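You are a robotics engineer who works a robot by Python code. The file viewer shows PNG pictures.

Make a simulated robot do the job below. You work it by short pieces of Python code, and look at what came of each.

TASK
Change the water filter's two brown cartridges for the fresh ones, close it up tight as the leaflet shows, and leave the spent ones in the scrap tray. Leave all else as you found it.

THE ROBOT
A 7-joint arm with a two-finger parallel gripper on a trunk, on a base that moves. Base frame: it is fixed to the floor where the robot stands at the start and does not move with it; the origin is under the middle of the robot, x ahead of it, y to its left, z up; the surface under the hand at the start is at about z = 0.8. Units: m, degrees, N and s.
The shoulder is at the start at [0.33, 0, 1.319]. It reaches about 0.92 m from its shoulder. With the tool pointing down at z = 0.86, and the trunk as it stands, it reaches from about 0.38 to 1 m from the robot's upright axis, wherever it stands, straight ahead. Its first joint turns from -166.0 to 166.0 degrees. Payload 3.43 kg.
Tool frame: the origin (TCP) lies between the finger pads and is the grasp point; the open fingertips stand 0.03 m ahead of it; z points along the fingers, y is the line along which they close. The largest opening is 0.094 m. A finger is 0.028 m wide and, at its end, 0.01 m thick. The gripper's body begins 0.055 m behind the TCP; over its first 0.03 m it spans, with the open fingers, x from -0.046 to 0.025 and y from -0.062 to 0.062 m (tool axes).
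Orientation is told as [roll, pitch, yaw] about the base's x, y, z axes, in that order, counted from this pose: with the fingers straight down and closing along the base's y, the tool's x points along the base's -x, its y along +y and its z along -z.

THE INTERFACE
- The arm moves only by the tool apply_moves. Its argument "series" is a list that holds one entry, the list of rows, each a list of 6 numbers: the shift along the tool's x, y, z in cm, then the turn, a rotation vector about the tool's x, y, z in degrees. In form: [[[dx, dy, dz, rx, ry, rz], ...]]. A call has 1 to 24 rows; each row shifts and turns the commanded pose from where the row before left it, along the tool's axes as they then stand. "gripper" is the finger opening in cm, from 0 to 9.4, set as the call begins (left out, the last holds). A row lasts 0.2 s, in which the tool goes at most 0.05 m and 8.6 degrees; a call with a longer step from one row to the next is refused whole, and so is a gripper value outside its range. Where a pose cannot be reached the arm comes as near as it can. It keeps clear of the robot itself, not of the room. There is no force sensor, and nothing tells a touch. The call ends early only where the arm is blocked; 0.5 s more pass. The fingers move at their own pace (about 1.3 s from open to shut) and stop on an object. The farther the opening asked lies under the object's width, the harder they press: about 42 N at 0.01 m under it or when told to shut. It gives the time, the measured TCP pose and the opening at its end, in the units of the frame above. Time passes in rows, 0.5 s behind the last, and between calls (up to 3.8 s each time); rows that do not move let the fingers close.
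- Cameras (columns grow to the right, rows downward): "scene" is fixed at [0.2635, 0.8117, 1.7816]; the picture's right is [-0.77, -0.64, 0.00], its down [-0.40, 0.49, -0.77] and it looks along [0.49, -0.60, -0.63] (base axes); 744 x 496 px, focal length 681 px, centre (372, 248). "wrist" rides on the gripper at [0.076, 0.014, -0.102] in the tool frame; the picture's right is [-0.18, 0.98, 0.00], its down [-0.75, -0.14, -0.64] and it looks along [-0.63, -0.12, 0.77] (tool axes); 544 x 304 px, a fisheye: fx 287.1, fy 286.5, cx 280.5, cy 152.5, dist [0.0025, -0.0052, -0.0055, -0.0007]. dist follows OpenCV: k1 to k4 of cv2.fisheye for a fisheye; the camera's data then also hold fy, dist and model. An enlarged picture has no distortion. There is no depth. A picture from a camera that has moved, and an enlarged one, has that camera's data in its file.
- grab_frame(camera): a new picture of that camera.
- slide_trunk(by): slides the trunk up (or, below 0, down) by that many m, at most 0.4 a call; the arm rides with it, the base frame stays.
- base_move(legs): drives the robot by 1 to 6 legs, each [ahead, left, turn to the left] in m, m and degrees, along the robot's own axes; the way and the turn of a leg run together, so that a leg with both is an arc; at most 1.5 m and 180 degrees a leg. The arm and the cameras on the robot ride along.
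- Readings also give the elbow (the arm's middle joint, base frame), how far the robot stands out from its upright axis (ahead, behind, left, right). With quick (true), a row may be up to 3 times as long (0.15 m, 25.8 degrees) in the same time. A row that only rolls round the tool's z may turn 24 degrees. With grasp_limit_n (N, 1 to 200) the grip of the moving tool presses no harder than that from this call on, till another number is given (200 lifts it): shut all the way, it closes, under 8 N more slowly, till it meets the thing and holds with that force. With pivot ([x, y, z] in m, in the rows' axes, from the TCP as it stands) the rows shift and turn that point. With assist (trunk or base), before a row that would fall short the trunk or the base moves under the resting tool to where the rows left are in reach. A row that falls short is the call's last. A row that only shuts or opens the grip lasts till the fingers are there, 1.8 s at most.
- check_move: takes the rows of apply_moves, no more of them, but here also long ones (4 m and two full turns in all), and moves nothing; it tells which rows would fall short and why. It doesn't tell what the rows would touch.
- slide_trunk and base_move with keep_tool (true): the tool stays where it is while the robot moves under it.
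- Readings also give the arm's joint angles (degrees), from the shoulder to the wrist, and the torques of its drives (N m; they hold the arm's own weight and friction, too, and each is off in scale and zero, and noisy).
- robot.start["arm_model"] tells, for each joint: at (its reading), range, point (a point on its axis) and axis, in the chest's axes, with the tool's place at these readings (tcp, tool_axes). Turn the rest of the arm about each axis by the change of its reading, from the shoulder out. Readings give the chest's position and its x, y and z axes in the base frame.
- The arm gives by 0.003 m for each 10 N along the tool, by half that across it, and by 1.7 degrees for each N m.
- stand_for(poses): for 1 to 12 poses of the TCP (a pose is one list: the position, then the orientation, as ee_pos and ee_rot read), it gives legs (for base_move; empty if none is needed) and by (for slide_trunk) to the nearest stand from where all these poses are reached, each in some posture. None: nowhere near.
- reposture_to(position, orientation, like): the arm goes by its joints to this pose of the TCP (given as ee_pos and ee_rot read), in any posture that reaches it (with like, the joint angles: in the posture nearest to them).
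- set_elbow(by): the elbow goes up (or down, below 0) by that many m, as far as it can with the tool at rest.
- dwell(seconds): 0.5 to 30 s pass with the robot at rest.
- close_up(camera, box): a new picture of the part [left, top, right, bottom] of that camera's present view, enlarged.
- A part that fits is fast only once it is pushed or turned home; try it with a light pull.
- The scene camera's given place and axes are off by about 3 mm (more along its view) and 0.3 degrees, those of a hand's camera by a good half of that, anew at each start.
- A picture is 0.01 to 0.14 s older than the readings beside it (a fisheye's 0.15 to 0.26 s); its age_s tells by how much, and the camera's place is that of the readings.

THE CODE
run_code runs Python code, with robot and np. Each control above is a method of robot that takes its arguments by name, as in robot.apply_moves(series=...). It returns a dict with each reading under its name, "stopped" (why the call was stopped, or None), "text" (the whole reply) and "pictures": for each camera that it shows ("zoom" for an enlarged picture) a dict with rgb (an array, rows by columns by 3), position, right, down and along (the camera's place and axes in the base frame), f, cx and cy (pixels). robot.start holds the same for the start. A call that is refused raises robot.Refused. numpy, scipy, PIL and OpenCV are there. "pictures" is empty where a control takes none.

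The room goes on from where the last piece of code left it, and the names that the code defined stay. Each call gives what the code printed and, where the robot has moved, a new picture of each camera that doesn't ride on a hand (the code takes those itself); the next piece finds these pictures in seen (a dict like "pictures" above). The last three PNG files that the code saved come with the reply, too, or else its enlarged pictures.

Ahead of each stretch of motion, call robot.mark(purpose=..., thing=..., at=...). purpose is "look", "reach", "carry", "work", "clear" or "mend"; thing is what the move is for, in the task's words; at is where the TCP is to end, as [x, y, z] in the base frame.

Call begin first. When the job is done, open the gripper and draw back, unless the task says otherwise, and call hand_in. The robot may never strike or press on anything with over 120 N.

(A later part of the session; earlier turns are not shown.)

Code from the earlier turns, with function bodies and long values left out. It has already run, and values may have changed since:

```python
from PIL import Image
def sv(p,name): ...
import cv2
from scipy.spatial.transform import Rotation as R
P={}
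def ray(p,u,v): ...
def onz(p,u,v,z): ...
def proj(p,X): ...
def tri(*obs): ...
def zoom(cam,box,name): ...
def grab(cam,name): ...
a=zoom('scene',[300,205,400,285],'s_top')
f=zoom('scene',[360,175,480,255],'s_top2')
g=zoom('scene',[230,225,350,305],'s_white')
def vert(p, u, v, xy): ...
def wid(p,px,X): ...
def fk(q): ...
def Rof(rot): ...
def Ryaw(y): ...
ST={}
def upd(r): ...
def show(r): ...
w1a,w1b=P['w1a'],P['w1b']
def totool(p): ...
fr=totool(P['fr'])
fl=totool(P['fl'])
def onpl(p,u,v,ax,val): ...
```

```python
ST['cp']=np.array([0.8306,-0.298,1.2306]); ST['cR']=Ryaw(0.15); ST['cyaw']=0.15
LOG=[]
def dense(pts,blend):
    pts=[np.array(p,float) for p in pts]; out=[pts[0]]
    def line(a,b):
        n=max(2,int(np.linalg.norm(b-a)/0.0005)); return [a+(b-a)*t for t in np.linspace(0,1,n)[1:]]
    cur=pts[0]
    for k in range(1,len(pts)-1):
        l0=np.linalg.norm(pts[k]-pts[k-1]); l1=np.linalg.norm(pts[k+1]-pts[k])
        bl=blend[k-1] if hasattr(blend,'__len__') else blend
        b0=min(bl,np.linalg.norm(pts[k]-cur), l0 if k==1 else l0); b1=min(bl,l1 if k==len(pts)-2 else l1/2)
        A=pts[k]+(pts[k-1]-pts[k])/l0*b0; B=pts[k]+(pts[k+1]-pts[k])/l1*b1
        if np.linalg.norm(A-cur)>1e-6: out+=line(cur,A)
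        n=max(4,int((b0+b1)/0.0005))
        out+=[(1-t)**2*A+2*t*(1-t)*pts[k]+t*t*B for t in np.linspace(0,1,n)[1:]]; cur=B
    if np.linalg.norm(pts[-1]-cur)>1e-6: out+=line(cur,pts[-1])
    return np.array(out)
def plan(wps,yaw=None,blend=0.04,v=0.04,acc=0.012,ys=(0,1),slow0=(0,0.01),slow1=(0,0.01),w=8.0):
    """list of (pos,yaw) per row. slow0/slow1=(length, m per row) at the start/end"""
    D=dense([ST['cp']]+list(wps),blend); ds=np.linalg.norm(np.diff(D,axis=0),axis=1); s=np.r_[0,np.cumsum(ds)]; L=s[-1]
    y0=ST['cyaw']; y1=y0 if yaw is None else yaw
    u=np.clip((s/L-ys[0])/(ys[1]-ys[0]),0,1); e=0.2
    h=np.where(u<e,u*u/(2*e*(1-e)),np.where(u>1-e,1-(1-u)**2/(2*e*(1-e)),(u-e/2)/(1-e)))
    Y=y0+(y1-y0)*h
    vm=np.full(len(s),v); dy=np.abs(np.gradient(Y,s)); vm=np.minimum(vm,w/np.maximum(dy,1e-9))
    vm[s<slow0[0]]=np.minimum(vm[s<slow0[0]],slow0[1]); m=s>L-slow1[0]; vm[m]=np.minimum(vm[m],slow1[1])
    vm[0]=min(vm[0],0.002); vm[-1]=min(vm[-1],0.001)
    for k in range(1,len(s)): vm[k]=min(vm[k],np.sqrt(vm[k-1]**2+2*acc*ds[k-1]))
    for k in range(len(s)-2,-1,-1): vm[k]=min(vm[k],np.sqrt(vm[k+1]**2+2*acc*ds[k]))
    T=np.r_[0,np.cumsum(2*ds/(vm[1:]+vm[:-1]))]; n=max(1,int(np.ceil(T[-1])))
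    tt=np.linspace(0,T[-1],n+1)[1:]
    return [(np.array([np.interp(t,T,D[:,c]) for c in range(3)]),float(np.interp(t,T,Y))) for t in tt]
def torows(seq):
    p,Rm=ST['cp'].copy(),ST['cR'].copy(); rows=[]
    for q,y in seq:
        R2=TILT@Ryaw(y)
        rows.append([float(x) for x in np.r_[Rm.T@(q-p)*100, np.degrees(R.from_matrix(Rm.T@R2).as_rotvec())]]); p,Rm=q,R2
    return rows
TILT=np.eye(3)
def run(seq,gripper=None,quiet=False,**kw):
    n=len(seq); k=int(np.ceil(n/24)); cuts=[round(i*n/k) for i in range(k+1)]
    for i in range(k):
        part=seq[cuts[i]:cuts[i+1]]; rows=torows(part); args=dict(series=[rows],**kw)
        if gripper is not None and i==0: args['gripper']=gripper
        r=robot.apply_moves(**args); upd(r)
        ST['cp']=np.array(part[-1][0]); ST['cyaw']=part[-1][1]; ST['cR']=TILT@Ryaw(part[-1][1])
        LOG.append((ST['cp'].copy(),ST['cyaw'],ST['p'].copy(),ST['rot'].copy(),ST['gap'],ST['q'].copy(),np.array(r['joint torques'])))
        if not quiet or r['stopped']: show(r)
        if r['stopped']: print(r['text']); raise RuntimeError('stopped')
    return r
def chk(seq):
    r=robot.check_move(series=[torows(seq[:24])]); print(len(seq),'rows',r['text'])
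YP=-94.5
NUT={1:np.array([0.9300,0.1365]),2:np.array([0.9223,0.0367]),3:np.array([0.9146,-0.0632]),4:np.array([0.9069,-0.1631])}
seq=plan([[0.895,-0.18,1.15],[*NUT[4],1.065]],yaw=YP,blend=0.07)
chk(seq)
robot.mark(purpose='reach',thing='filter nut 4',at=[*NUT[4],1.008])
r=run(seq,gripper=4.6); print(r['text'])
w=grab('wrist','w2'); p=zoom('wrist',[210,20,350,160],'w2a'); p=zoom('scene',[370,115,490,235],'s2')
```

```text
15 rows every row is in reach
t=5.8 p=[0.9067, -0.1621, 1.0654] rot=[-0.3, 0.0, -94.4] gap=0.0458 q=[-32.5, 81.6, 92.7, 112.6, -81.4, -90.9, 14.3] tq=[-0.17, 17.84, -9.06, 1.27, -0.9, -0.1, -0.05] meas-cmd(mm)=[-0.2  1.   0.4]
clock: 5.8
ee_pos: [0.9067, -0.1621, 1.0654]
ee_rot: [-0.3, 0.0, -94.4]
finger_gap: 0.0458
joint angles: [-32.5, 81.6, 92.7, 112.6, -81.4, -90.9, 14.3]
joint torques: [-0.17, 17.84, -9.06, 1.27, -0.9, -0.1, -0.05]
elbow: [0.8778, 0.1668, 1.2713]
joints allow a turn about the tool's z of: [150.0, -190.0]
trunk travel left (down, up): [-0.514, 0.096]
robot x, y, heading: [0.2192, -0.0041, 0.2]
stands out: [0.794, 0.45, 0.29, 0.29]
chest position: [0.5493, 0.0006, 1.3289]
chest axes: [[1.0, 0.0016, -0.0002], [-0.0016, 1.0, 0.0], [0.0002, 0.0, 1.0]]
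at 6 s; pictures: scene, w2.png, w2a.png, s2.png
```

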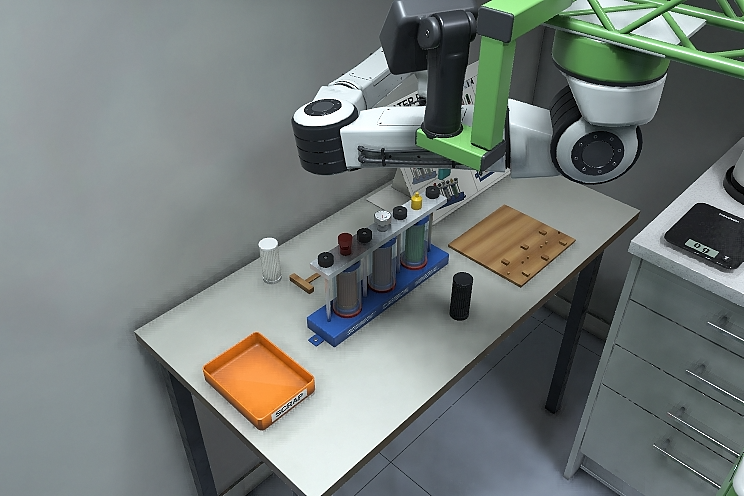

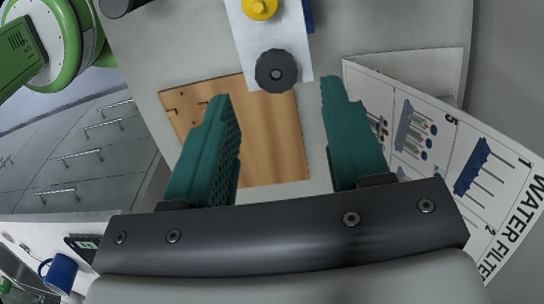

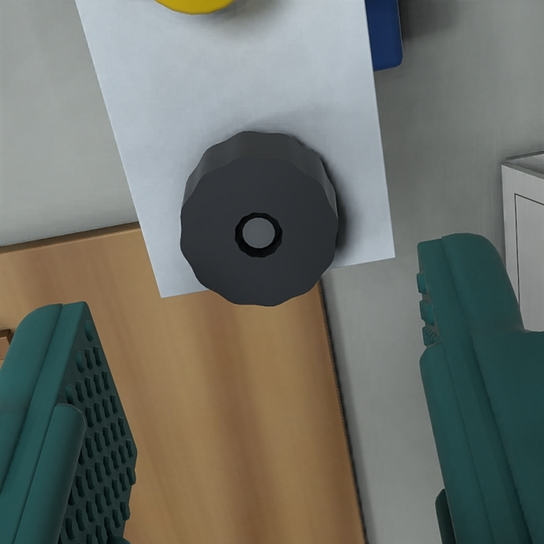

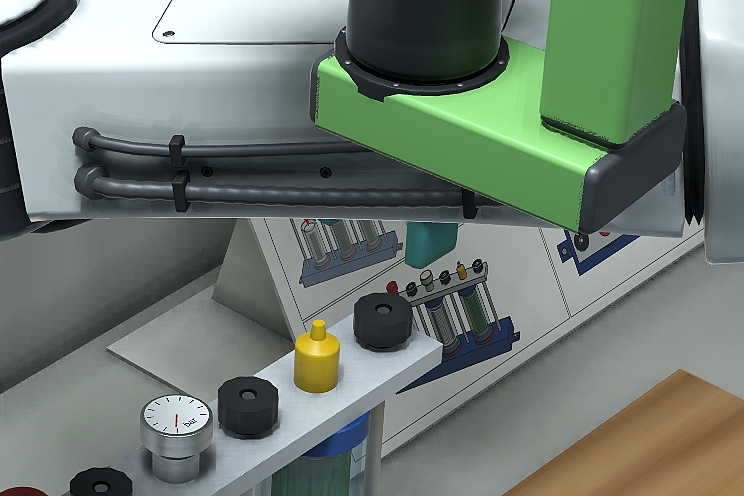

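```python
w2a=P['w2a']; t=totool(w2a); print(t['position'],t['right'],t['down'],t['along'])
print('n4',tri((f,451,93),(w1a,188,337),(w2a,258,235)), tri((w1a,188,337),(w2a,258,235)))
for z in (0.987,0.989,0.991):
    pts_=[onz(w2a,u,v,z) for u,v in [(181,218),(337,210),(260,157),(270,306),(181,243),(338,235)]]
    print(z,onz(w2a,258,235,z),[np.round(x[:2],4) for x in pts_])
print('bar corners',onz(w2a,161,297,0.9705),onz(w2a,395,257,0.9705),onz(w2a,75,0,0.9705),onz(w2a,365,0,0.9705))
print(tri((w2a,161,297),(w1a,143,270)),tri((w2a,161,297),(f,541,144)))
img=w2a['rgb'].copy()
print('hole',onz(w2a,235,235,0.989),onz(w2a,283,235,0.989),'rod',onz(w2a,243,233,0.987),onz(w2a,274,233,0.987))
Image.fromarray(img[100:340,150:390]).resize((960,960),Image.LANCZOS).save('x.png')
```

```text
[ 0.0764  0.0135 -0.1009] [-0.1846  0.9828 -0.0016] [-0.7539 -0.1426 -0.6413] [-0.6305 -0.1172  0.7673]
n4 (array([ 0.9049, -0.1631,  0.9901]), [0.0015, 0.0025, 0.0026]) (array([ 0.9044, -0.1636,  0.9926]), [0.0022, 0.0022])
0.987 [ 0.9019 -0.1646  0.987 ] [array([ 0.889 , -0.1577]), array([ 0.9173, -0.1637]), array([ 0.9062, -0.1506]), array([ 0.9002, -0.1795]), array([ 0.8875, -0.1624]), array([ 0.9164, -0.1685])]
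0.989 [ 0.9022 -0.1638  0.989 ] [array([ 0.8894, -0.1569]), array([ 0.9174, -0.1628]), array([ 0.9064, -0.1499]), array([ 0.9005, -0.1784]), array([ 0.8879, -0.1616]), array([ 0.9165, -0.1676])]
0.991 [ 0.9025 -0.1629  0.991 ] [array([ 0.8899, -0.1562]), array([ 0.9175, -0.162 ]), array([ 0.9067, -0.1491]), array([ 0.9008, -0.1774]), array([ 0.8883, -0.1607]), array([ 0.9166, -0.1667])]
bar corners [ 0.8758 -0.1799  0.9705] [ 0.9258 -0.1838  0.9705] [ 0.8802 -0.1211  0.9705] [ 0.9297 -0.1343  0.9705]
(array([ 0.8782, -0.1795,  0.974 ]), [0.0019, 0.0019]) (array([ 0.8773, -0.1775,  0.9733]), [0.0011, 0.0011])
hole [ 0.8981 -0.1627  0.989 ] [ 0.9067 -0.165   0.989 ] rod [ 0.8993 -0.1635  0.987 ] [ 0.9049 -0.165   0.987 ]
at 6 s; pictures: x.png
```

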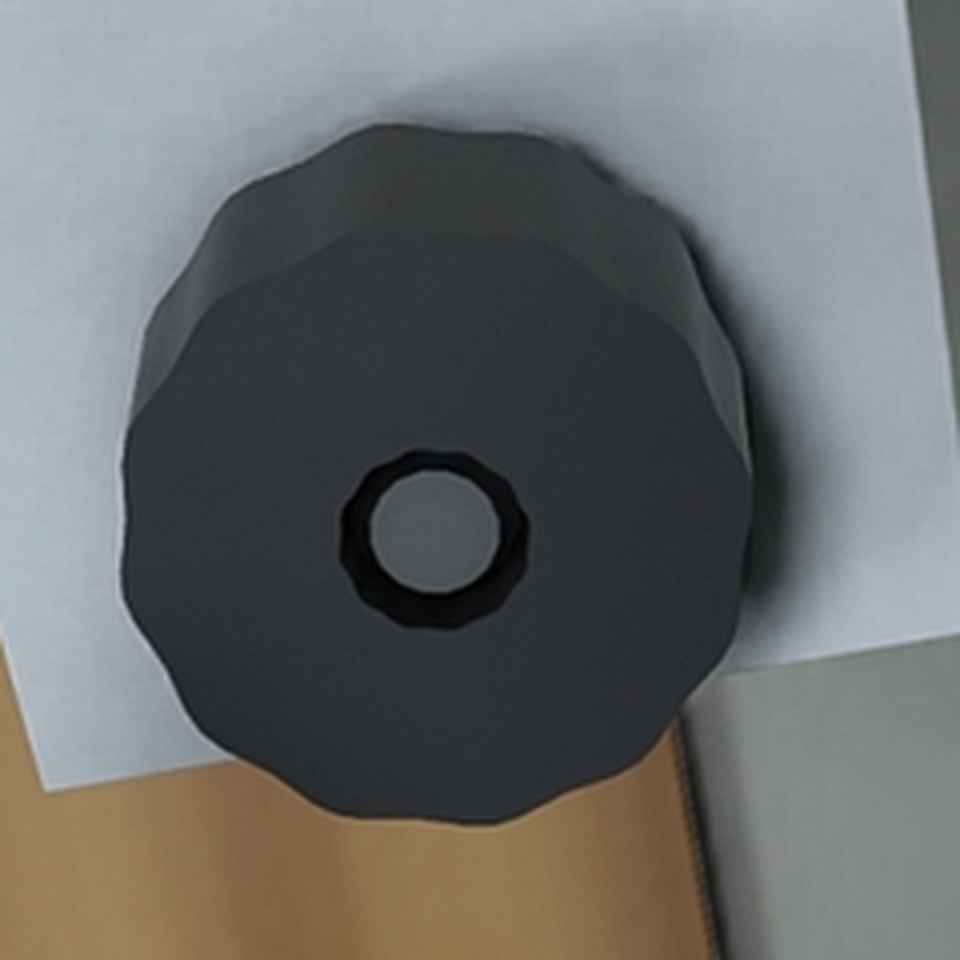

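```python
from scipy.optimize import least_squares
CAM0=dict(position=np.array([0.0763,0.014,-0.1013]),R=None)
M=np.array([[-0.1846,0.9828,-0.001],[-0.7535,-0.1425,-0.642],[-0.631,-0.118,0.767]]).T
U,_,Vt=np.linalg.svd(M); CAM0['R']=U@Vt
CAM=dict(position=CAM0['position'].copy(),R=CAM0['R'].copy())
def tcam(p,C=None):
    C=C or CAM; q=dict(p); q['position']=C['position']; q['right'],q['down'],q['along']=C['R'].T; return q
def wcam(p,pos,Rm,C=None):
    C=C or CAM; q=dict(p); q['position']=pos+Rm@C['position']; q['right'],q['down'],q['along']=(Rm@C['R']).T; return q
for nm,uv,y in [('fr',(54,118),.047),('fr',(52,255),.047),('fl',(422,88),-.047),('fl',(476,210),-.047),('w2a',(86,302),-.0229),('w2a',(137,465),-.0229),('w2a',(418,243),.0229)]:
    print(nm,uv,y,onpl(tcam(P[nm]),*uv,2,0.03))
t=tcam(w2a)
for z in (0.074,0.076,0.078): print('nut',onpl(t,258,235,2,z))
print('bar',onpl(t,161,297,2,0.0945),onpl(t,395,257,2,0.0945))
print(w2a['position'],ST['cp']+ST['cR']@CAM['position'])
```

```text
fr (54, 118) 0.047 [0.013  0.0463 0.03  ]
fr (52, 255) 0.047 [-0.0157  0.0464  0.03  ]
fl (422, 88) -0.047 [ 0.0124 -0.0491  0.03  ]
fl (476, 210) -0.047 [-0.0149 -0.0495  0.03  ]
w2a (86, 302) -0.0229 [ 0.0127 -0.0253  0.03  ]
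w2a (137, 465) -0.0229 [-0.017 -0.026  0.03 ]
w2a (418, 243) 0.0229 [0.0129 0.0224 0.03  ]
nut [-0.0014 -0.0034  0.074 ]
nut [-0.0022 -0.0036  0.076 ]
nut [-0.0031 -0.0038  0.078 ]
bar [-0.0203 -0.0285  0.0945] [-0.0205  0.0216  0.0945]
[ 0.9265 -0.087   1.1662] [ 0.9268 -0.0881  1.1663]
at 6 s; pictures: none, as the robot has not moved
```

```python
CAM['position']=CAM0['position']+np.array([0.0015,0.0015,0])
POSE={'w2a':(ST['cp'].copy(),ST['cR'].copy())}
NUT[4]=np.array([0.9048,-0.1636]); ZG=1.007
robot.mark(purpose='reach',thing='filter nut 4',at=[*NUT[4],ZG])
r=run(plan([[*NUT[4],1.04],[*NUT[4],ZG]],blend=0.01,v=0.025,slow1=(0.02,0.012)))
def wz(name,box=[210,40,350,180]):
    p=zoom('wrist',box,name); POSE[name]=(ST['cp'].copy(),ST['cR'].copy()); return p
def W(name): return wcam(P[name],*POSE[name])
p=wz('w3'); p=zoom('scene',[375,150,495,230],'s3')
```

```text
t=7.2 p=[0.9054, -0.1625, 1.0073] rot=[-0.2, 0.0, -94.4] gap=0.0458 q=[-32.7, 76.5, 98.0, 110.6, -74.7, -87.5, 15.3] tq=[-0.48, 17.26, -8.68, 1.75, -0.94, -0.04, 0.07] meas-cmd(mm)=[0.6 1.1 0.3]
at 7 s; pictures: scene, w3.png, s3.png
```

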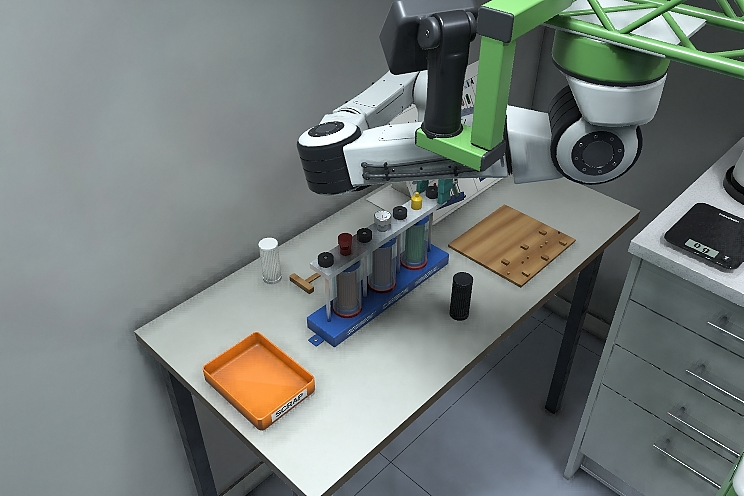

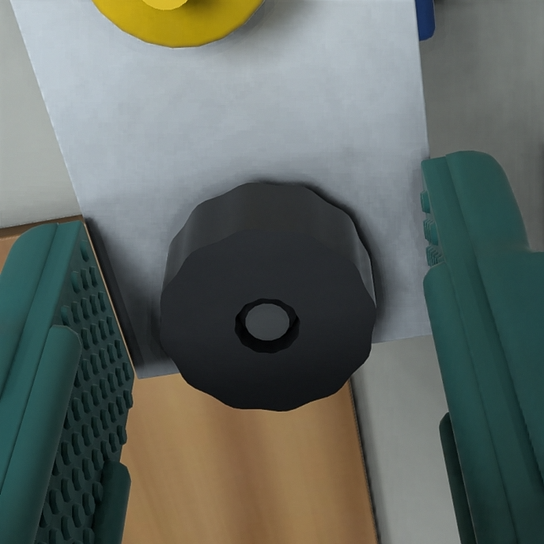

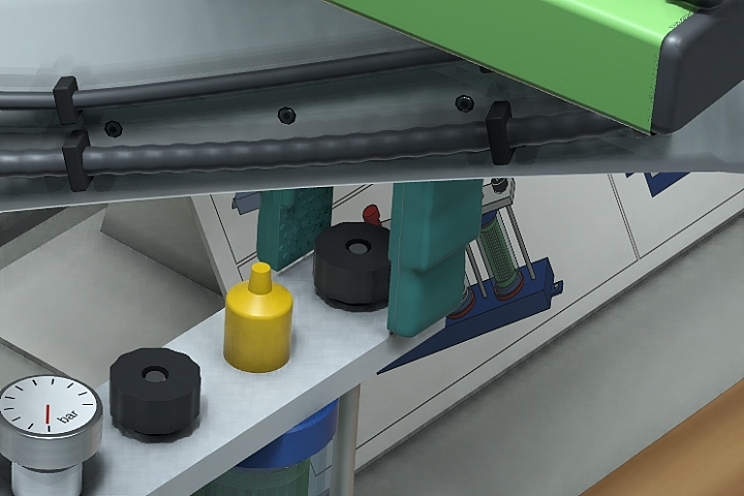

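```python
print(tri((W('w2a'),258.5,235),(W('w3'),267.5,325.5)))
print('bar corner',tri((W('w2a'),161,297),(W('w3'),136,378)))
for z in (0.016,0.018,0.020):
    t=tcam(P['w3']); print(z,onpl(t,267.5,325.5,2,z), np.linalg.norm(onpl(t,161,310,2,z)-onpl(t,377,310,2,z)))
s3=P['s3']
for sx in (-1,1):
  for sy in (-1,1):
    X=ST['cp']+ST['cR']@np.array([0.014*sx,0.0238*sy,0.03]); print(sx,sy,proj(s3,X))
print(proj(s3,[*NUT[4],0.989]))
print('yellow top',tri((s3,260,267),(w1a,320,340)))
```

```text
(array([ 0.9048, -0.1639,  0.9885]), [0.0, 0.0])
bar corner (array([ 0.8785, -0.1791,  0.9717]), [0.0003, 0.0003])
0.016 [0.0013 0.0004 0.016 ] 0.028887349374103574
0.018 [0.     0.0001 0.018 ] 0.02937988730034574
0.02 [-0.0013 -0.0002  0.02  ] 0.029872425226587923
-1 -1 [441.8186 287.7342]
-1 1 [332.3414 231.614 ]
1 -1 [387.7371 322.9033]
1 1 [278.0325 265.5255]
[361.6833 246.7456]
yellow top (array([ 0.9113, -0.1135,  1.0054]), [0.001, 0.001])
at 7 s; pictures: none, as the robot has not moved
```

```python
def overlay(p,lines,box=None,scale=3,name='x.png'):
    im=Image.fromarray(p['rgb']); box=box or [0,0,im.width,im.height]
    im=np.array(im.crop(box).resize(((box[2]-box[0])*scale,(box[3]-box[1])*scale),Image.LANCZOS))
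    for L,col in lines:
        uv=(proj(p,np.array(L))+0.5-np.array(box[:2]))*scale
        cv2.polylines(im,[np.round(uv*16).astype(np.int32)],False,col,1,cv2.LINE_AA,4)
    Image.fromarray(im).save(name)
def circ(c,r,n=48):
    t=np.linspace(0,2*np.pi,n+1); return np.c_[c[0]+r*np.cos(t),c[1]+r*np.sin(t),np.full(n+1,c[2])]
def fingers(pos,Rm,gap):
    out=[]
    for s in (-1,1):
        g=gap/2
        out.append(([pos+Rm@np.array(x) for x in [(.014,s*g,0),(.014,s*g,.03),(-.014,s*g,.03),(-.014,s*(g+.01),.03),(.014,s*(g+.01),.03),(.014,s*g,.03),(.014,s*(g+.01),.03),(.014,s*(g+.01),0.003),(.014,s*(g+.015),0.001),(-.014,s*(g+.015),0.001)]],(255,255,0)))
    return out
overlay(s3,fingers(ST['cp'],ST['cR'],0.0458)+[(circ([*NUT[4],0.989],0.0148),(255,0,0))],box=[230,160,500,380],scale=4)
```

```text
at 7 s; pictures: x.png
```

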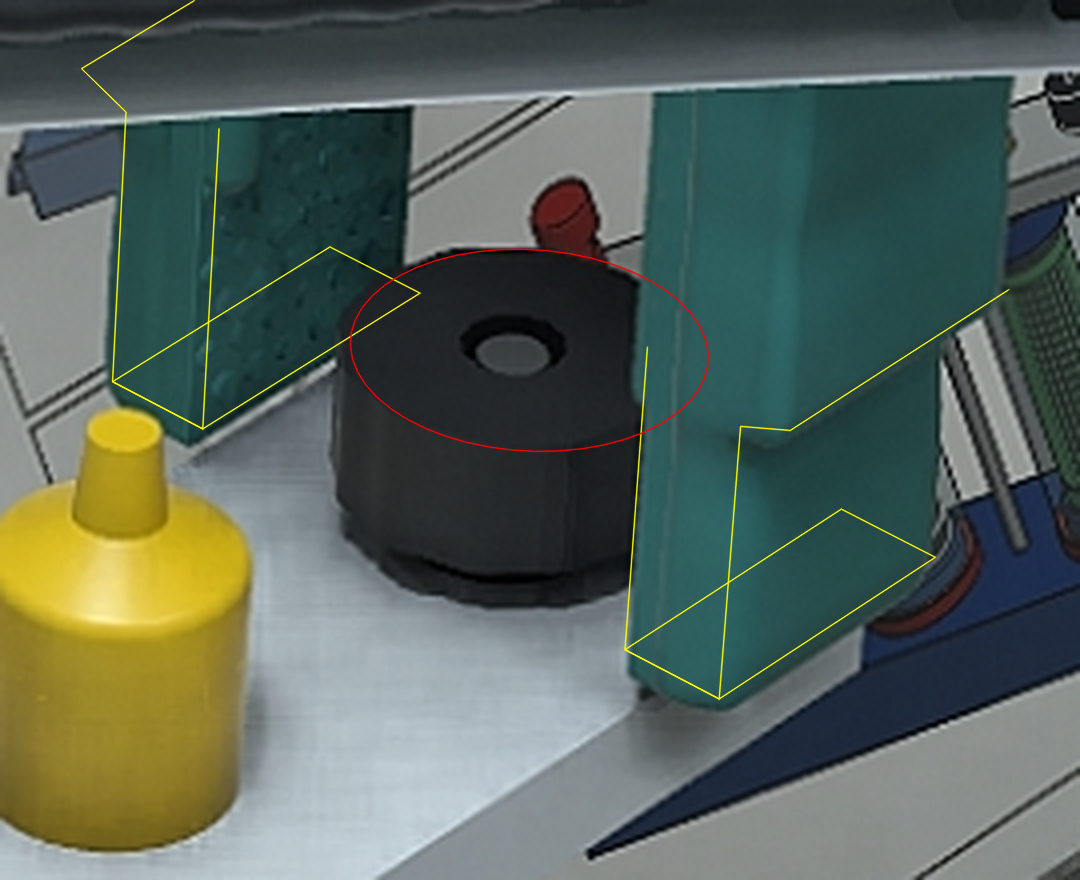

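```python
def rollseq(dy,dz=0,wmax=23.5,acc=9,dxy=(0,0)):
    A=abs(dy)
    n=1
    while True:
        prof=np.array([min(wmax,acc*(k+1),acc*(n-k)) for k in range(n)],float)
        if prof.sum()>=A: break
        n+=1
    c=np.cumsum(prof)/prof.sum()
    return [(ST['cp']+np.array([dxy[0],dxy[1],dz])*x,ST['cyaw']+dy*x) for x in c]
def hold(n=1): return [(ST['cp'].copy(),ST['cyaw'])]*n
robot.mark(purpose='work',thing='filter nut 4: unscrew',at=[*NUT[4],ZG+0.002])
r=run(hold(),gripper=1.8)
p=wz('w4')
try:
    r=run(rollseq(180,0.001))
except robot.Refused as ex:
    print('refused',ex); r=run(rollseq(180))
print(r['text'])
p=wz('w5'); p=zoom('scene',[375,150,495,230],'s5')
```

```text
t=8.2 p=[0.9041, -0.163, 1.0075] rot=[-0.3, 0.0, -94.3] gap=0.0278 q=[-32.7, 76.5, 98.0, 110.6, -74.8, -87.6, 15.3] tq=[-0.26, 18.06, -8.96, 2.15, -0.71, 0.02, 0.04] meas-cmd(mm)=[-0.7  0.6  0.5]
t=10.7 p=[0.9049, -0.1632, 1.009] rot=[-0.2, -0.1, 85.4] gap=0.0278 q=[-34.7, 59.8, 85.0, 111.9, -62.8, -104.9, -157.6] tq=[0.17, 14.39, -7.3, 4.1, -1.16, 0.35, 0.05] meas-cmd(mm)=[0.1 0.4 1. ]
clock: 10.7
ee_pos: [0.9049, -0.1632, 1.009]
ee_rot: [-0.2, -0.1, 85.4]
finger_gap: 0.0278
joint angles: [-34.7, 59.8, 85.0, 111.9, -62.8, -104.9, -157.6]
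joint torques: [0.17, 14.39, -7.3, 4.1, -1.16, 0.35, 0.05]
elbow: [0.8372, 0.1524, 1.1464]
joints allow a turn about the tool's z of: [340.0, -20.0]
trunk travel left (down, up): [-0.523, 0.087]
robot x, y, heading: [0.2191, -0.0041, 0.2]
stands out: [0.793, 0.45, 0.29, 0.29]
chest position: [0.5493, 0.0007, 1.3294]
chest axes: [[1.0, 0.0017, -0.0002], [-0.0017, 1.0, -0.0001], [0.0002, 0.0001, 1.0]]
at 11 s; pictures: scene, w4.png, w5.png, s5.png
```

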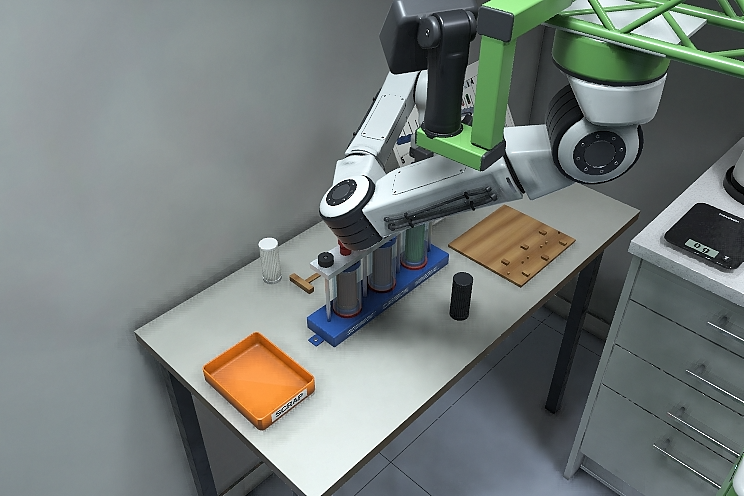

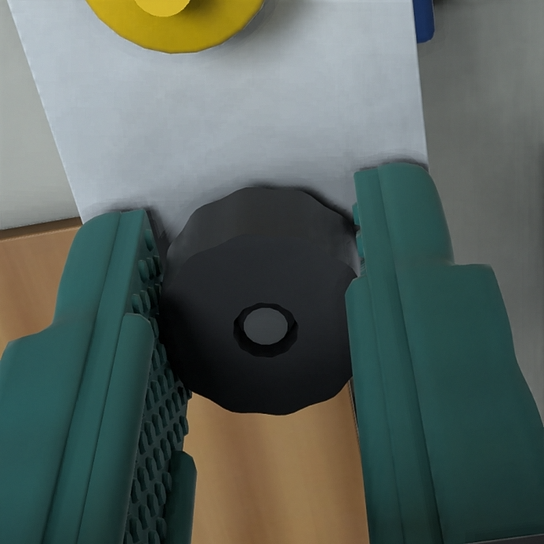

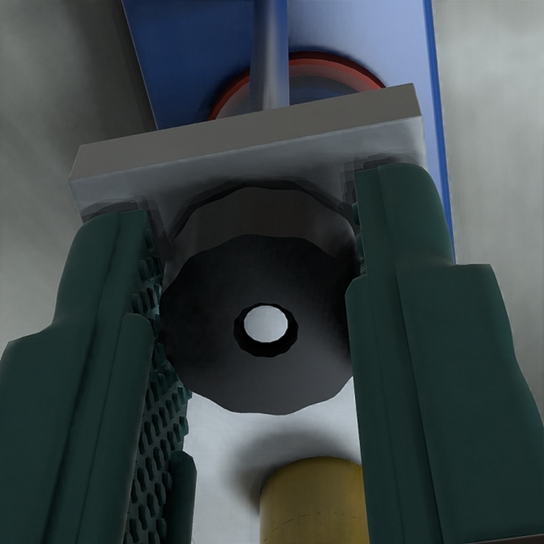

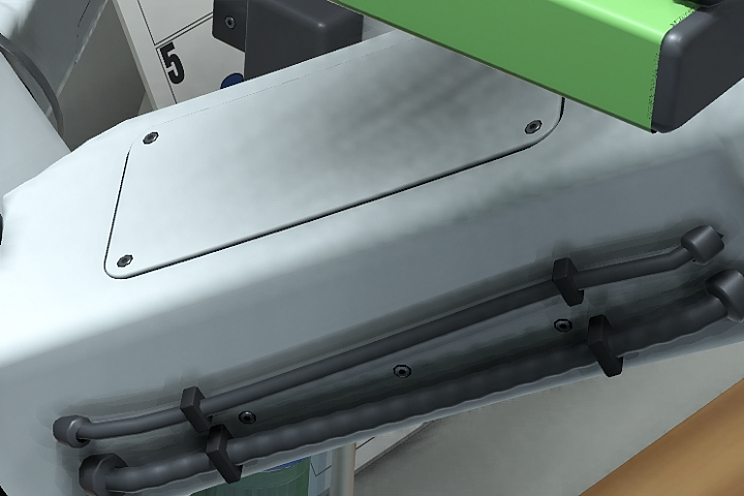

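```python
A=Image.fromarray(P['w4']['rgb'][285:375,220:310]).resize((540,540),Image.LANCZOS); B=Image.fromarray(P['w5']['rgb'][285:375,220:310]).resize((540,540),Image.LANCZOS)
C=np.hstack([np.array(A),np.array(B)]); C=(255*(C/255.)**0.5).astype(np.uint8); Image.fromarray(C).save('x.png')
t=tcam(P['w5']); print(proj(t,[0,0,0.018]),proj(t,[0,0,0.019]),proj(t,[0,0,0.020]))
for z in (0.035,0.036,0.037,0.038):
    c1,c2=onpl(t,70,180,2,z),onpl(t,422,116,2,z); print(z,c1,c2,np.linalg.norm(c1-c2), onpl(tcam(P['w3']),136,378,2,z),onpl(tcam(P['w3']),429,335,2,z))
```

```text
[266.8129 325.6483] [266.8436 321.6214] [266.874  317.6373]
0.035 [ 0.0183 -0.025   0.035 ] [0.0184 0.025  0.035 ] 0.04996902165725161 [-0.0172 -0.0252  0.035 ] [-0.0176  0.0227  0.035 ]
0.036 [ 0.0179 -0.0253  0.036 ] [0.018  0.0251 0.036 ] 0.05033563223434077 [-0.0178 -0.0255  0.036 ] [-0.0183  0.0227  0.036 ]
0.037 [ 0.0174 -0.0256  0.037 ] [0.0176 0.0251 0.037 ] 0.05070224281142991 [-0.0185 -0.0258  0.037 ] [-0.019   0.0228  0.037 ]
0.038 [ 0.017  -0.0259  0.038 ] [0.0171 0.0252 0.038 ] 0.051068853388519075 [-0.0192 -0.0261  0.038 ] [-0.0197  0.0228  0.038 ]
at 11 s; pictures: x.png
```

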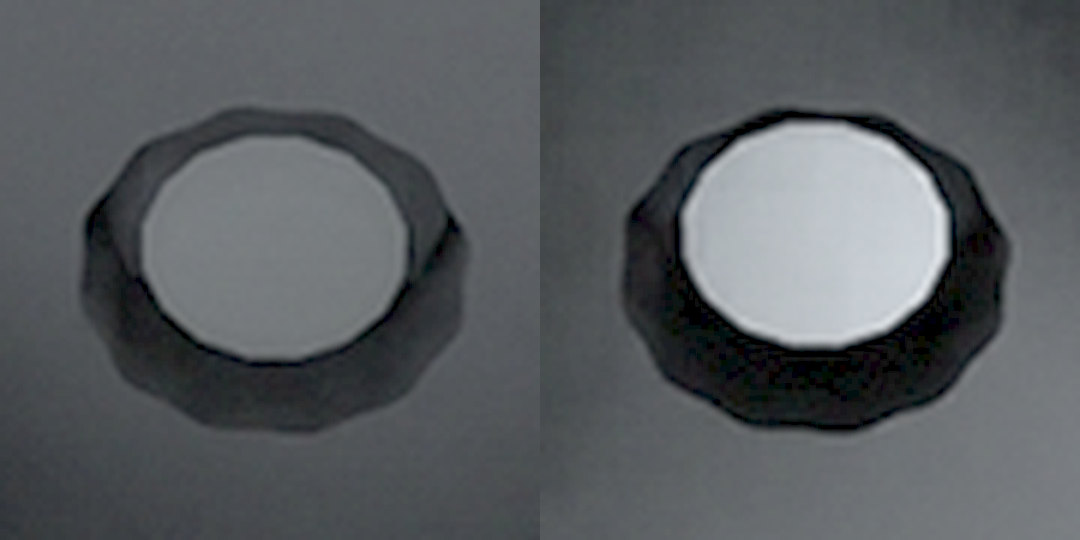

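```python
def tipcrop(names,c=(265,330),h=45,gam=0.5):
    ims=[np.array(Image.fromarray(P[n]['rgb'][c[1]-h:c[1]+h,c[0]-h:c[0]+h]).resize((h*10,h*10),Image.LANCZOS)) for n in names]
    Image.fromarray((255*(np.hstack(ims)/255.)**gam).astype(np.uint8)).save('x.png')
r=run([(ST['cp']+[0,0,0.0025],ST['cyaw'])])
p=wz('w6'); tipcrop(['w4','w5','w6'])
```

```text
t=11.1 p=[0.9049, -0.1632, 1.009] rot=[-0.2, -0.1, 85.3] gap=0.0278 q=[-34.7, 59.8, 85.0, 112.0, -62.8, -105.0, -157.5] tq=[0.76, 15.37, -9.5, 4.31, -1.89, 0.26, 0.08] meas-cmd(mm)=[ 0.1  0.4 -1.5]
at 11 s; pictures: scene, w6.png, x.png
```

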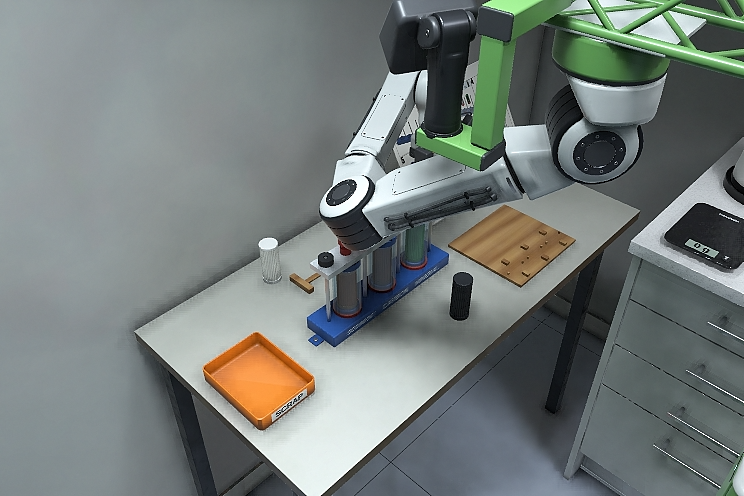

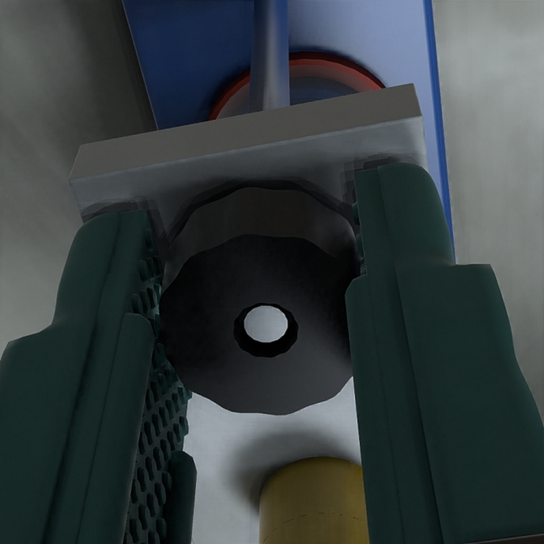

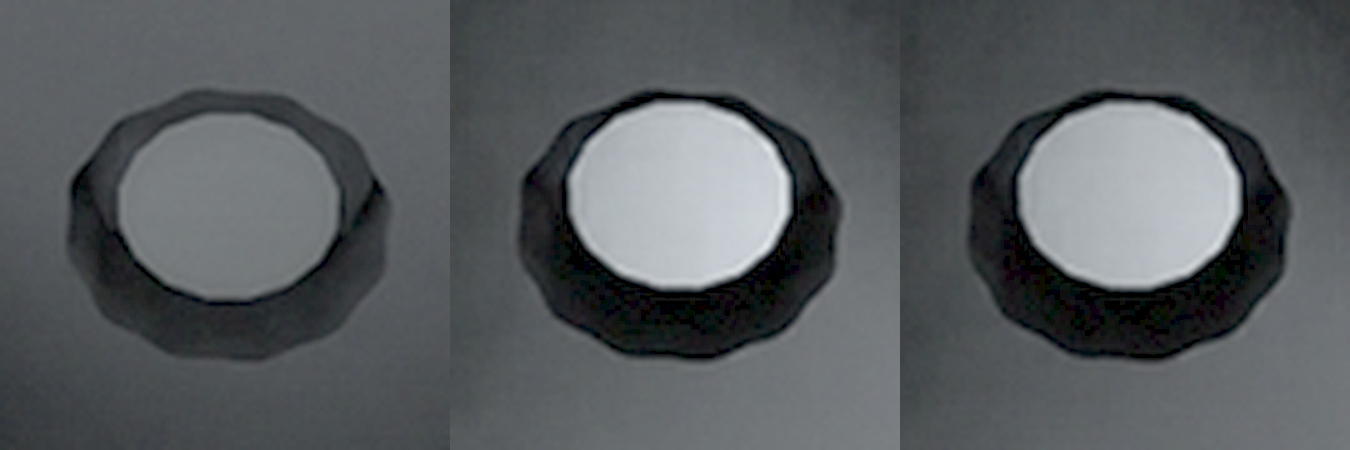

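```python
def stroke(back,fwd,dzb,dzf,op=3.6,cl=1.8):
    r=run(hold()+rollseq(back,dzb),gripper=op); print('   elbow',r['elbow'])
    r=run(hold()+rollseq(fwd,dzf),gripper=cl); print('   elbow',r['elbow'])
    return r
r=run(hold()+rollseq(-310,-0.0005),gripper=3.6); print(r['elbow'],r['text'].split('joints allow')[1][:60])
p=wz('w7')
```

```text
t=15.0 p=[0.9032, -0.1643, 1.0087] rot=[0.0, -0.2, 135.2] gap=0.0357 q=[-29.5, 89.0, 107.5, 110.6, -82.8, -74.2, 142.5] tq=[0.04, 18.44, -8.87, 0.4, -0.91, -0.03, -0.04] meas-cmd(mm)=[-1.6 -0.7 -1.3]
[0.8912, 0.1534, 1.3089]  a turn about the tool's z of: [30.0, -330.0]
trunk travel l
at 15 s; pictures: scene, w7.png
```

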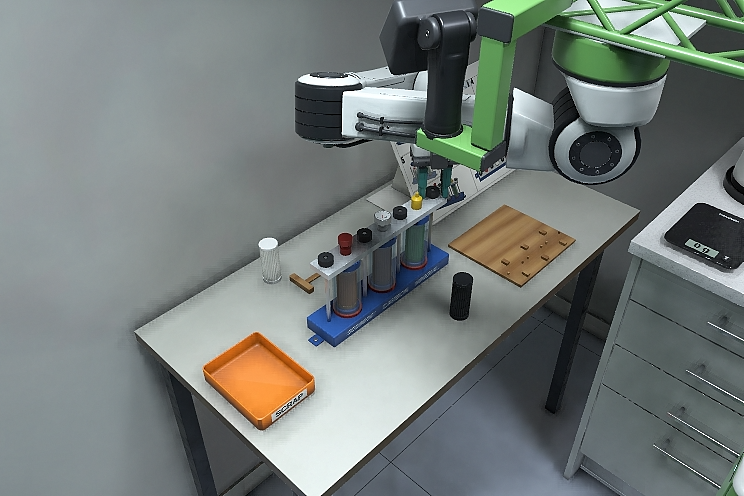

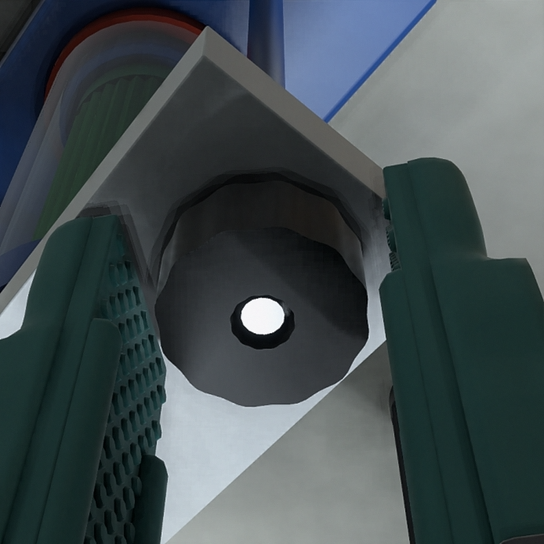

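```python
r=run(hold()+rollseq(310,0.002),gripper=1.8); print(r['elbow'])
p=wz('w8'); tipcrop(['w6','w7','w8'])
```

```text
t=19.0 p=[0.9048, -0.1618, 1.0097] rot=[0.1, -0.3, 85.6] gap=0.0273 q=[-34.3, 61.4, 85.5, 111.9, -64.3, -104.3, -158.7] tq=[0.78, 16.11, -9.71, 4.04, -1.55, 0.17, -0.02] meas-cmd(mm)=[ 0.   1.8 -2.3]
[0.8424, 0.1534, 1.155]
at 19 s; pictures: scene, w8.png, x.png
```

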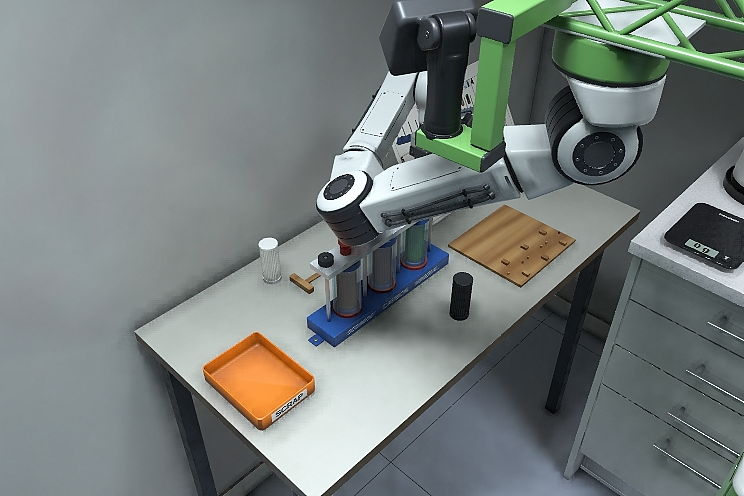

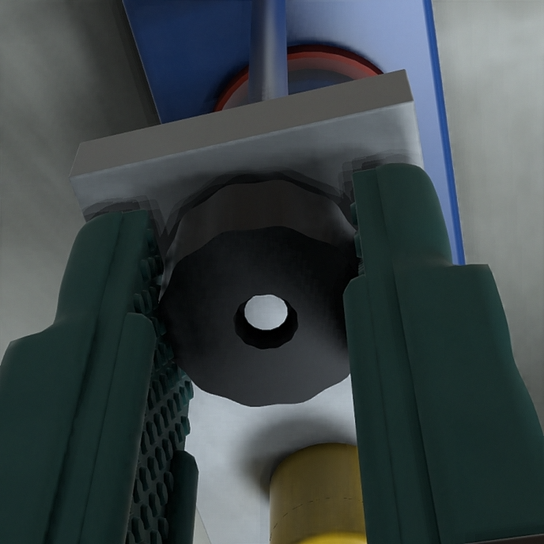

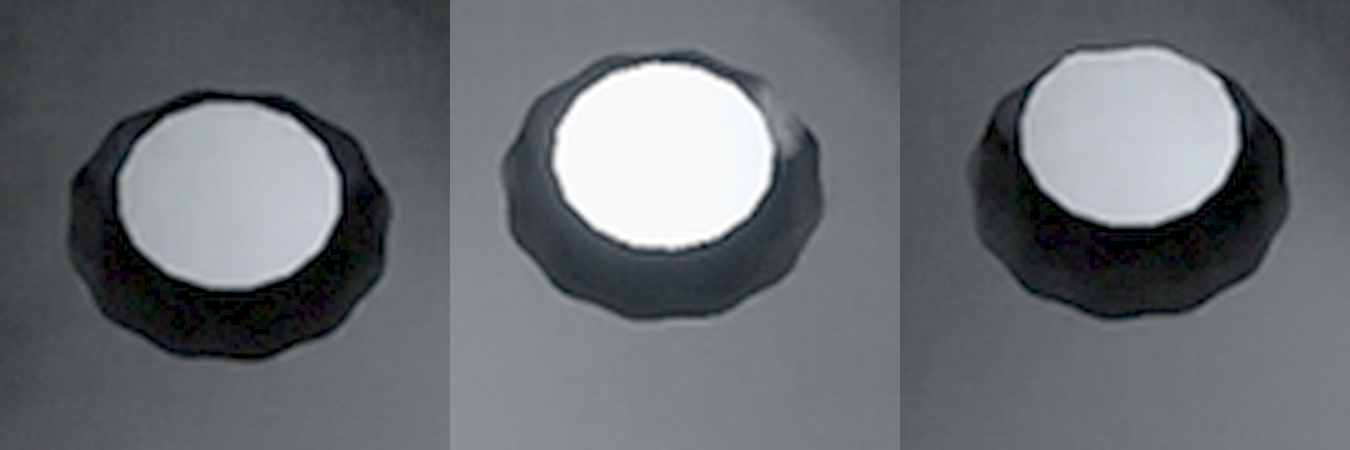

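```python
r=run(hold()+rollseq(-310,-0.001),gripper=3.6); p=wz('w9')
r=run(hold()+rollseq(310,0.002),gripper=1.8); print(r['elbow'])
p=wz('w10'); tipcrop(['w8','w9','w10'])
```

```text
t=23.2 p=[0.9041, -0.1636, 1.011] rot=[-0.2, 0.0, 135.5] gap=0.0363 q=[-29.7, 88.1, 107.3, 110.6, -81.8, -74.6, 142.3] tq=[-0.08, 17.75, -8.7, 0.1, -0.82, -0.01, 0.08] meas-cmd(mm)=[-0.7  0.   0. ]
t=27.3 p=[0.9048, -0.1636, 1.0121] rot=[0.1, -0.2, 85.5] gap=0.0273 q=[-34.5, 61.9, 86.5, 111.7, -64.6, -103.1, -158.9] tq=[0.94, 15.14, -7.85, 4.13, -1.81, -0.59, 0.03] meas-cmd(mm)=[ 0.   0.  -0.9]
[0.8398, 0.1543, 1.1579]
at 27 s; pictures: scene, w9.png, w10.png, x.png
```

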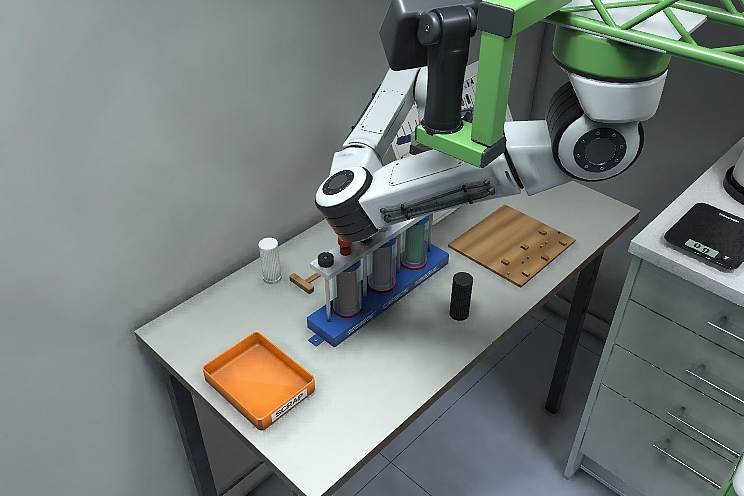

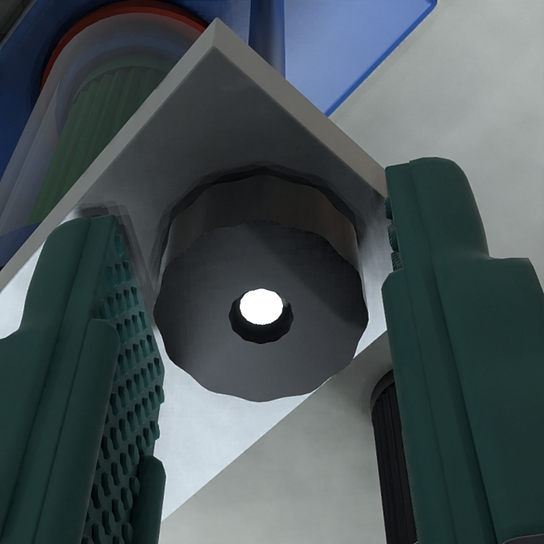

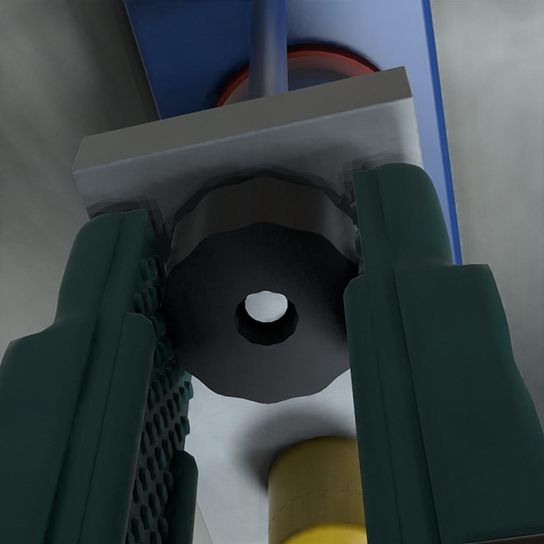

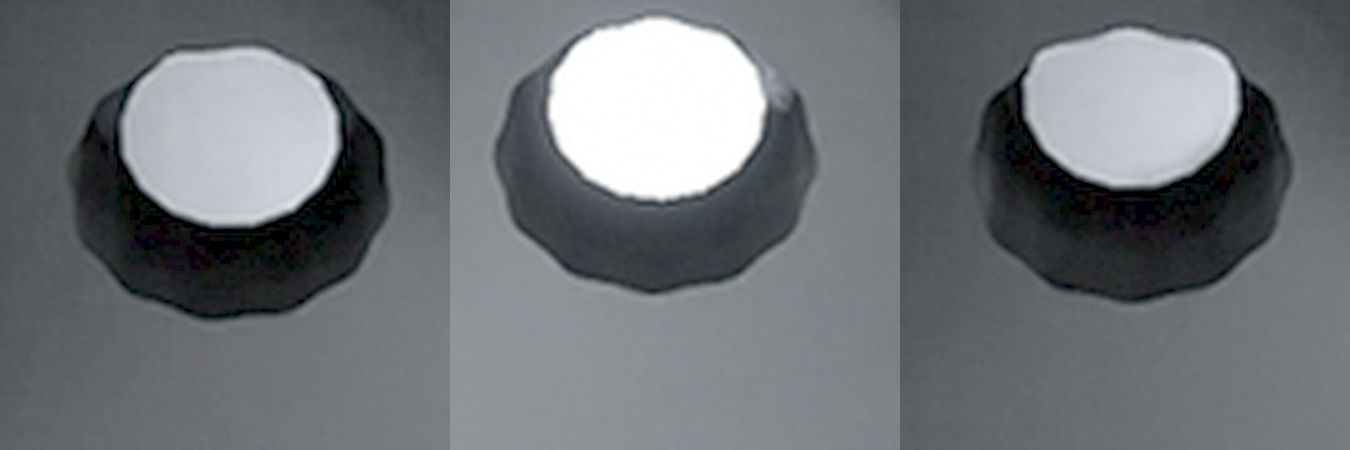

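```python
import time; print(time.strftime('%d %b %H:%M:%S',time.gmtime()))
r=run(hold()+rollseq(-310,-0.0013),gripper=3.6); p=wz('w11')
r=run(hold()+rollseq(310,0.0035),gripper=1.8); print(r['elbow'])
p=wz('w12'); tipcrop(['w10','w11','w12'],c=(265,318))
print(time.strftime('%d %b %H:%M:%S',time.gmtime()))
```

```text
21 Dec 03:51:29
t=31.3 p=[0.9036, -0.1629, 1.0114] rot=[0.2, 0.0, 135.4] gap=0.0362 q=[-29.6, 88.0, 107.8, 110.3, -81.9, -73.9, 142.6] tq=[-0.46, 18.09, -8.84, 0.07, -0.98, 0.04, 0.0] meas-cmd(mm)=[-1.2  0.7 -0.3]
t=35.5 p=[0.9043, -0.1632, 1.0163] rot=[0.2, -0.1, 85.4] gap=0.0278 q=[-34.5, 62.0, 86.8, 111.4, -64.7, -102.7, -158.6] tq=[-0.06, 15.84, -8.17, 3.21, -0.9, 0.04, -0.04] meas-cmd(mm)=[-0.5  0.4  1.1]
[0.8426, 0.1552, 1.1679]
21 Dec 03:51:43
at 36 s; pictures: scene, w11.png, w12.png, x.png
```

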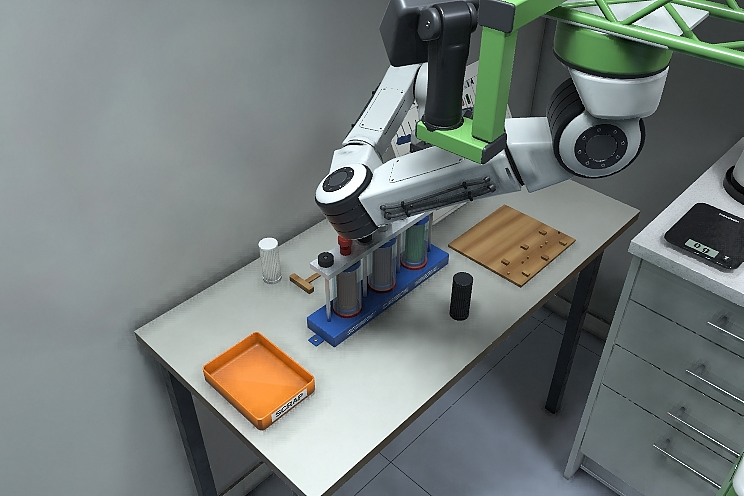

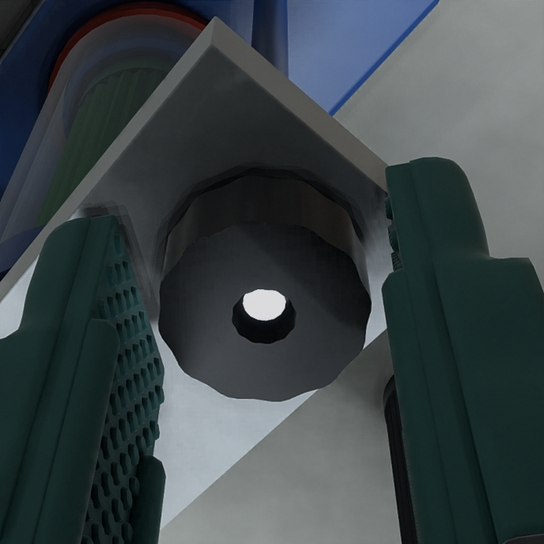

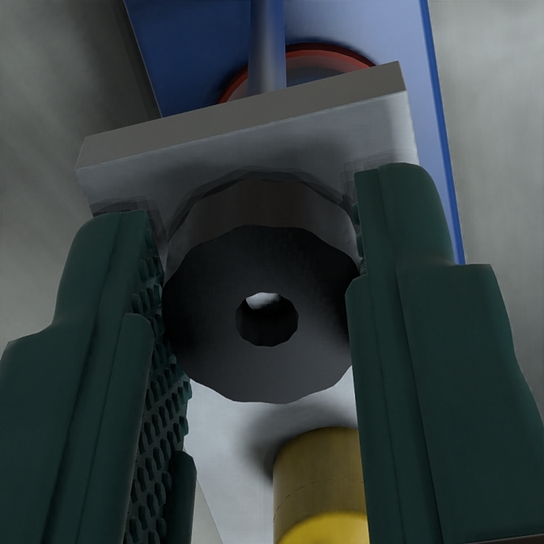

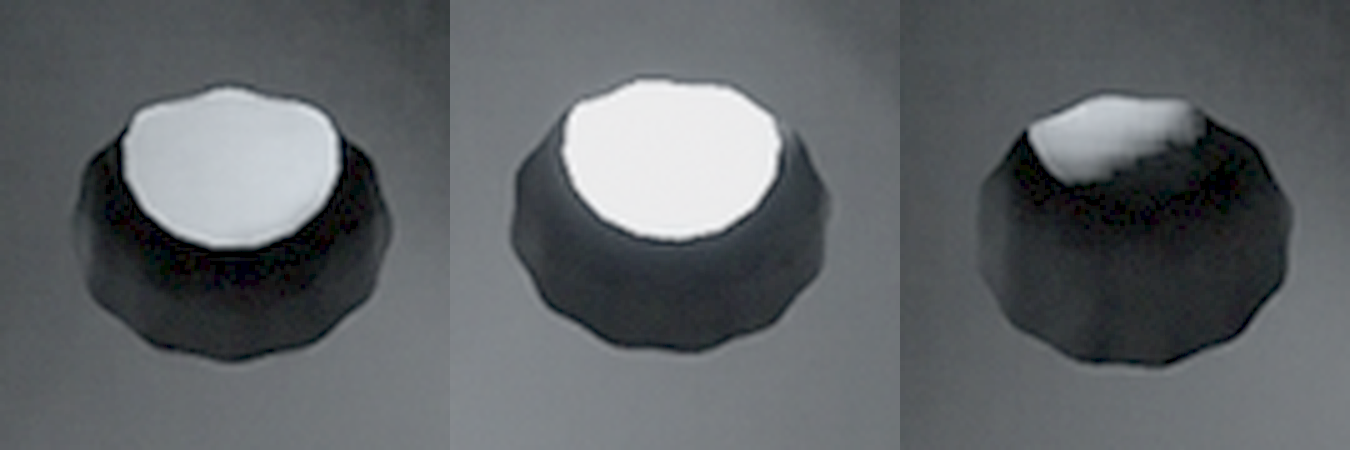

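```python
CH=np.array([0.5493,0.0006,1.329])
def jac(q):
    p,Rm,J=fk(q); return p,Rm,np.array([np.r_[np.cross(a_,p-o),a_] for o,a_ in J]).T,J
def iksim(q,seq,wt=None,chest=None):
    q=np.array(q,float); out=[]; chest=CH if chest is None else chest
    Wi=np.eye(7) if wt is None else np.diag(1/np.array(wt,float))
    for pos,yaw in seq:
        for it in range(12):
            p,Rm,Jm,J=jac(q); e=np.r_[pos-chest-p,R.from_matrix(Ryaw(yaw)@Rm.T).as_rotvec()]
            if it<6: e=e/(6-it)
            q=q+np.degrees(Wi@Jm.T@np.linalg.solve(Jm@Wi@Jm.T+1e-6*np.eye(6),e))
        out.append((q.copy(),J[3][0]+chest,J[5][0]+chest))
    return out
for k in range(len(LOG)-1):
    a0,a1=LOG[k],LOG[k+1]
    sq=[(a0[0]+(a1[0]-a0[0])*t,a0[1]+(a1[1]-a0[1])*t) for t in np.linspace(0,1,15)[1:]]
    o=iksim(a0[5],sq)[-1]; print(np.round(o[0],1),a1[5],np.round(o[1],3))
```

```text
[-32.7  77.   98.5 110.6 -74.8 -86.8  15.2] [-32.7  76.5  98.  110.6 -74.7 -87.5  15.3] [0.872 0.164 1.24 ]
[-32.8  76.4  98.1 110.7 -74.5 -87.4  15.3] [-32.7  76.5  98.  110.6 -74.8 -87.6  15.3] [0.871 0.164 1.237]
[ -34.3   52.6   78.9  112.3  -57.1 -111.8 -153.2] [ -34.7   59.8   85.   111.9  -62.8 -104.9 -157.6] [0.817 0.139 1.11 ]
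[ -34.5   59.9   84.7  111.8  -63.2 -105.1 -157.7] [ -34.7   59.8   85.   112.   -62.8 -105.  -157.5] [0.836 0.153 1.146]
[-29.6  88.6 107.3 110.5 -82.4 -74.3 142.4] [-29.5  89.  107.5 110.6 -82.8 -74.2 142.5] [0.889 0.153 1.309]
[ -34.4   61.8   86.   111.7  -64.7 -103.4 -158.7] [ -34.3   61.4   85.5  111.9  -64.3 -104.3 -158.7] [0.841 0.155 1.156]
[-29.5  88.9 107.5 110.5 -82.6 -74.1 142.3] [-29.7  88.1 107.3 110.6 -81.8 -74.6 142.3] [0.889 0.152 1.311]
[ -34.4   60.1   84.4  111.9  -63.4 -105.3 -157.9] [ -34.5   61.9   86.5  111.7  -64.6 -103.1 -158.9] [0.837 0.152 1.147]
[-29.5  89.1 107.5 110.6 -82.8 -73.9 142.3] [-29.6  88.  107.8 110.3 -81.9 -73.9 142.6] [0.889 0.152 1.312]
[ -34.3   61.7   85.4  111.9  -64.8 -104.  -158.7] [ -34.5   62.    86.8  111.4  -64.7 -102.7 -158.6] [0.841 0.155 1.156]
at 36 s; pictures: none, as the robot has not moved
```

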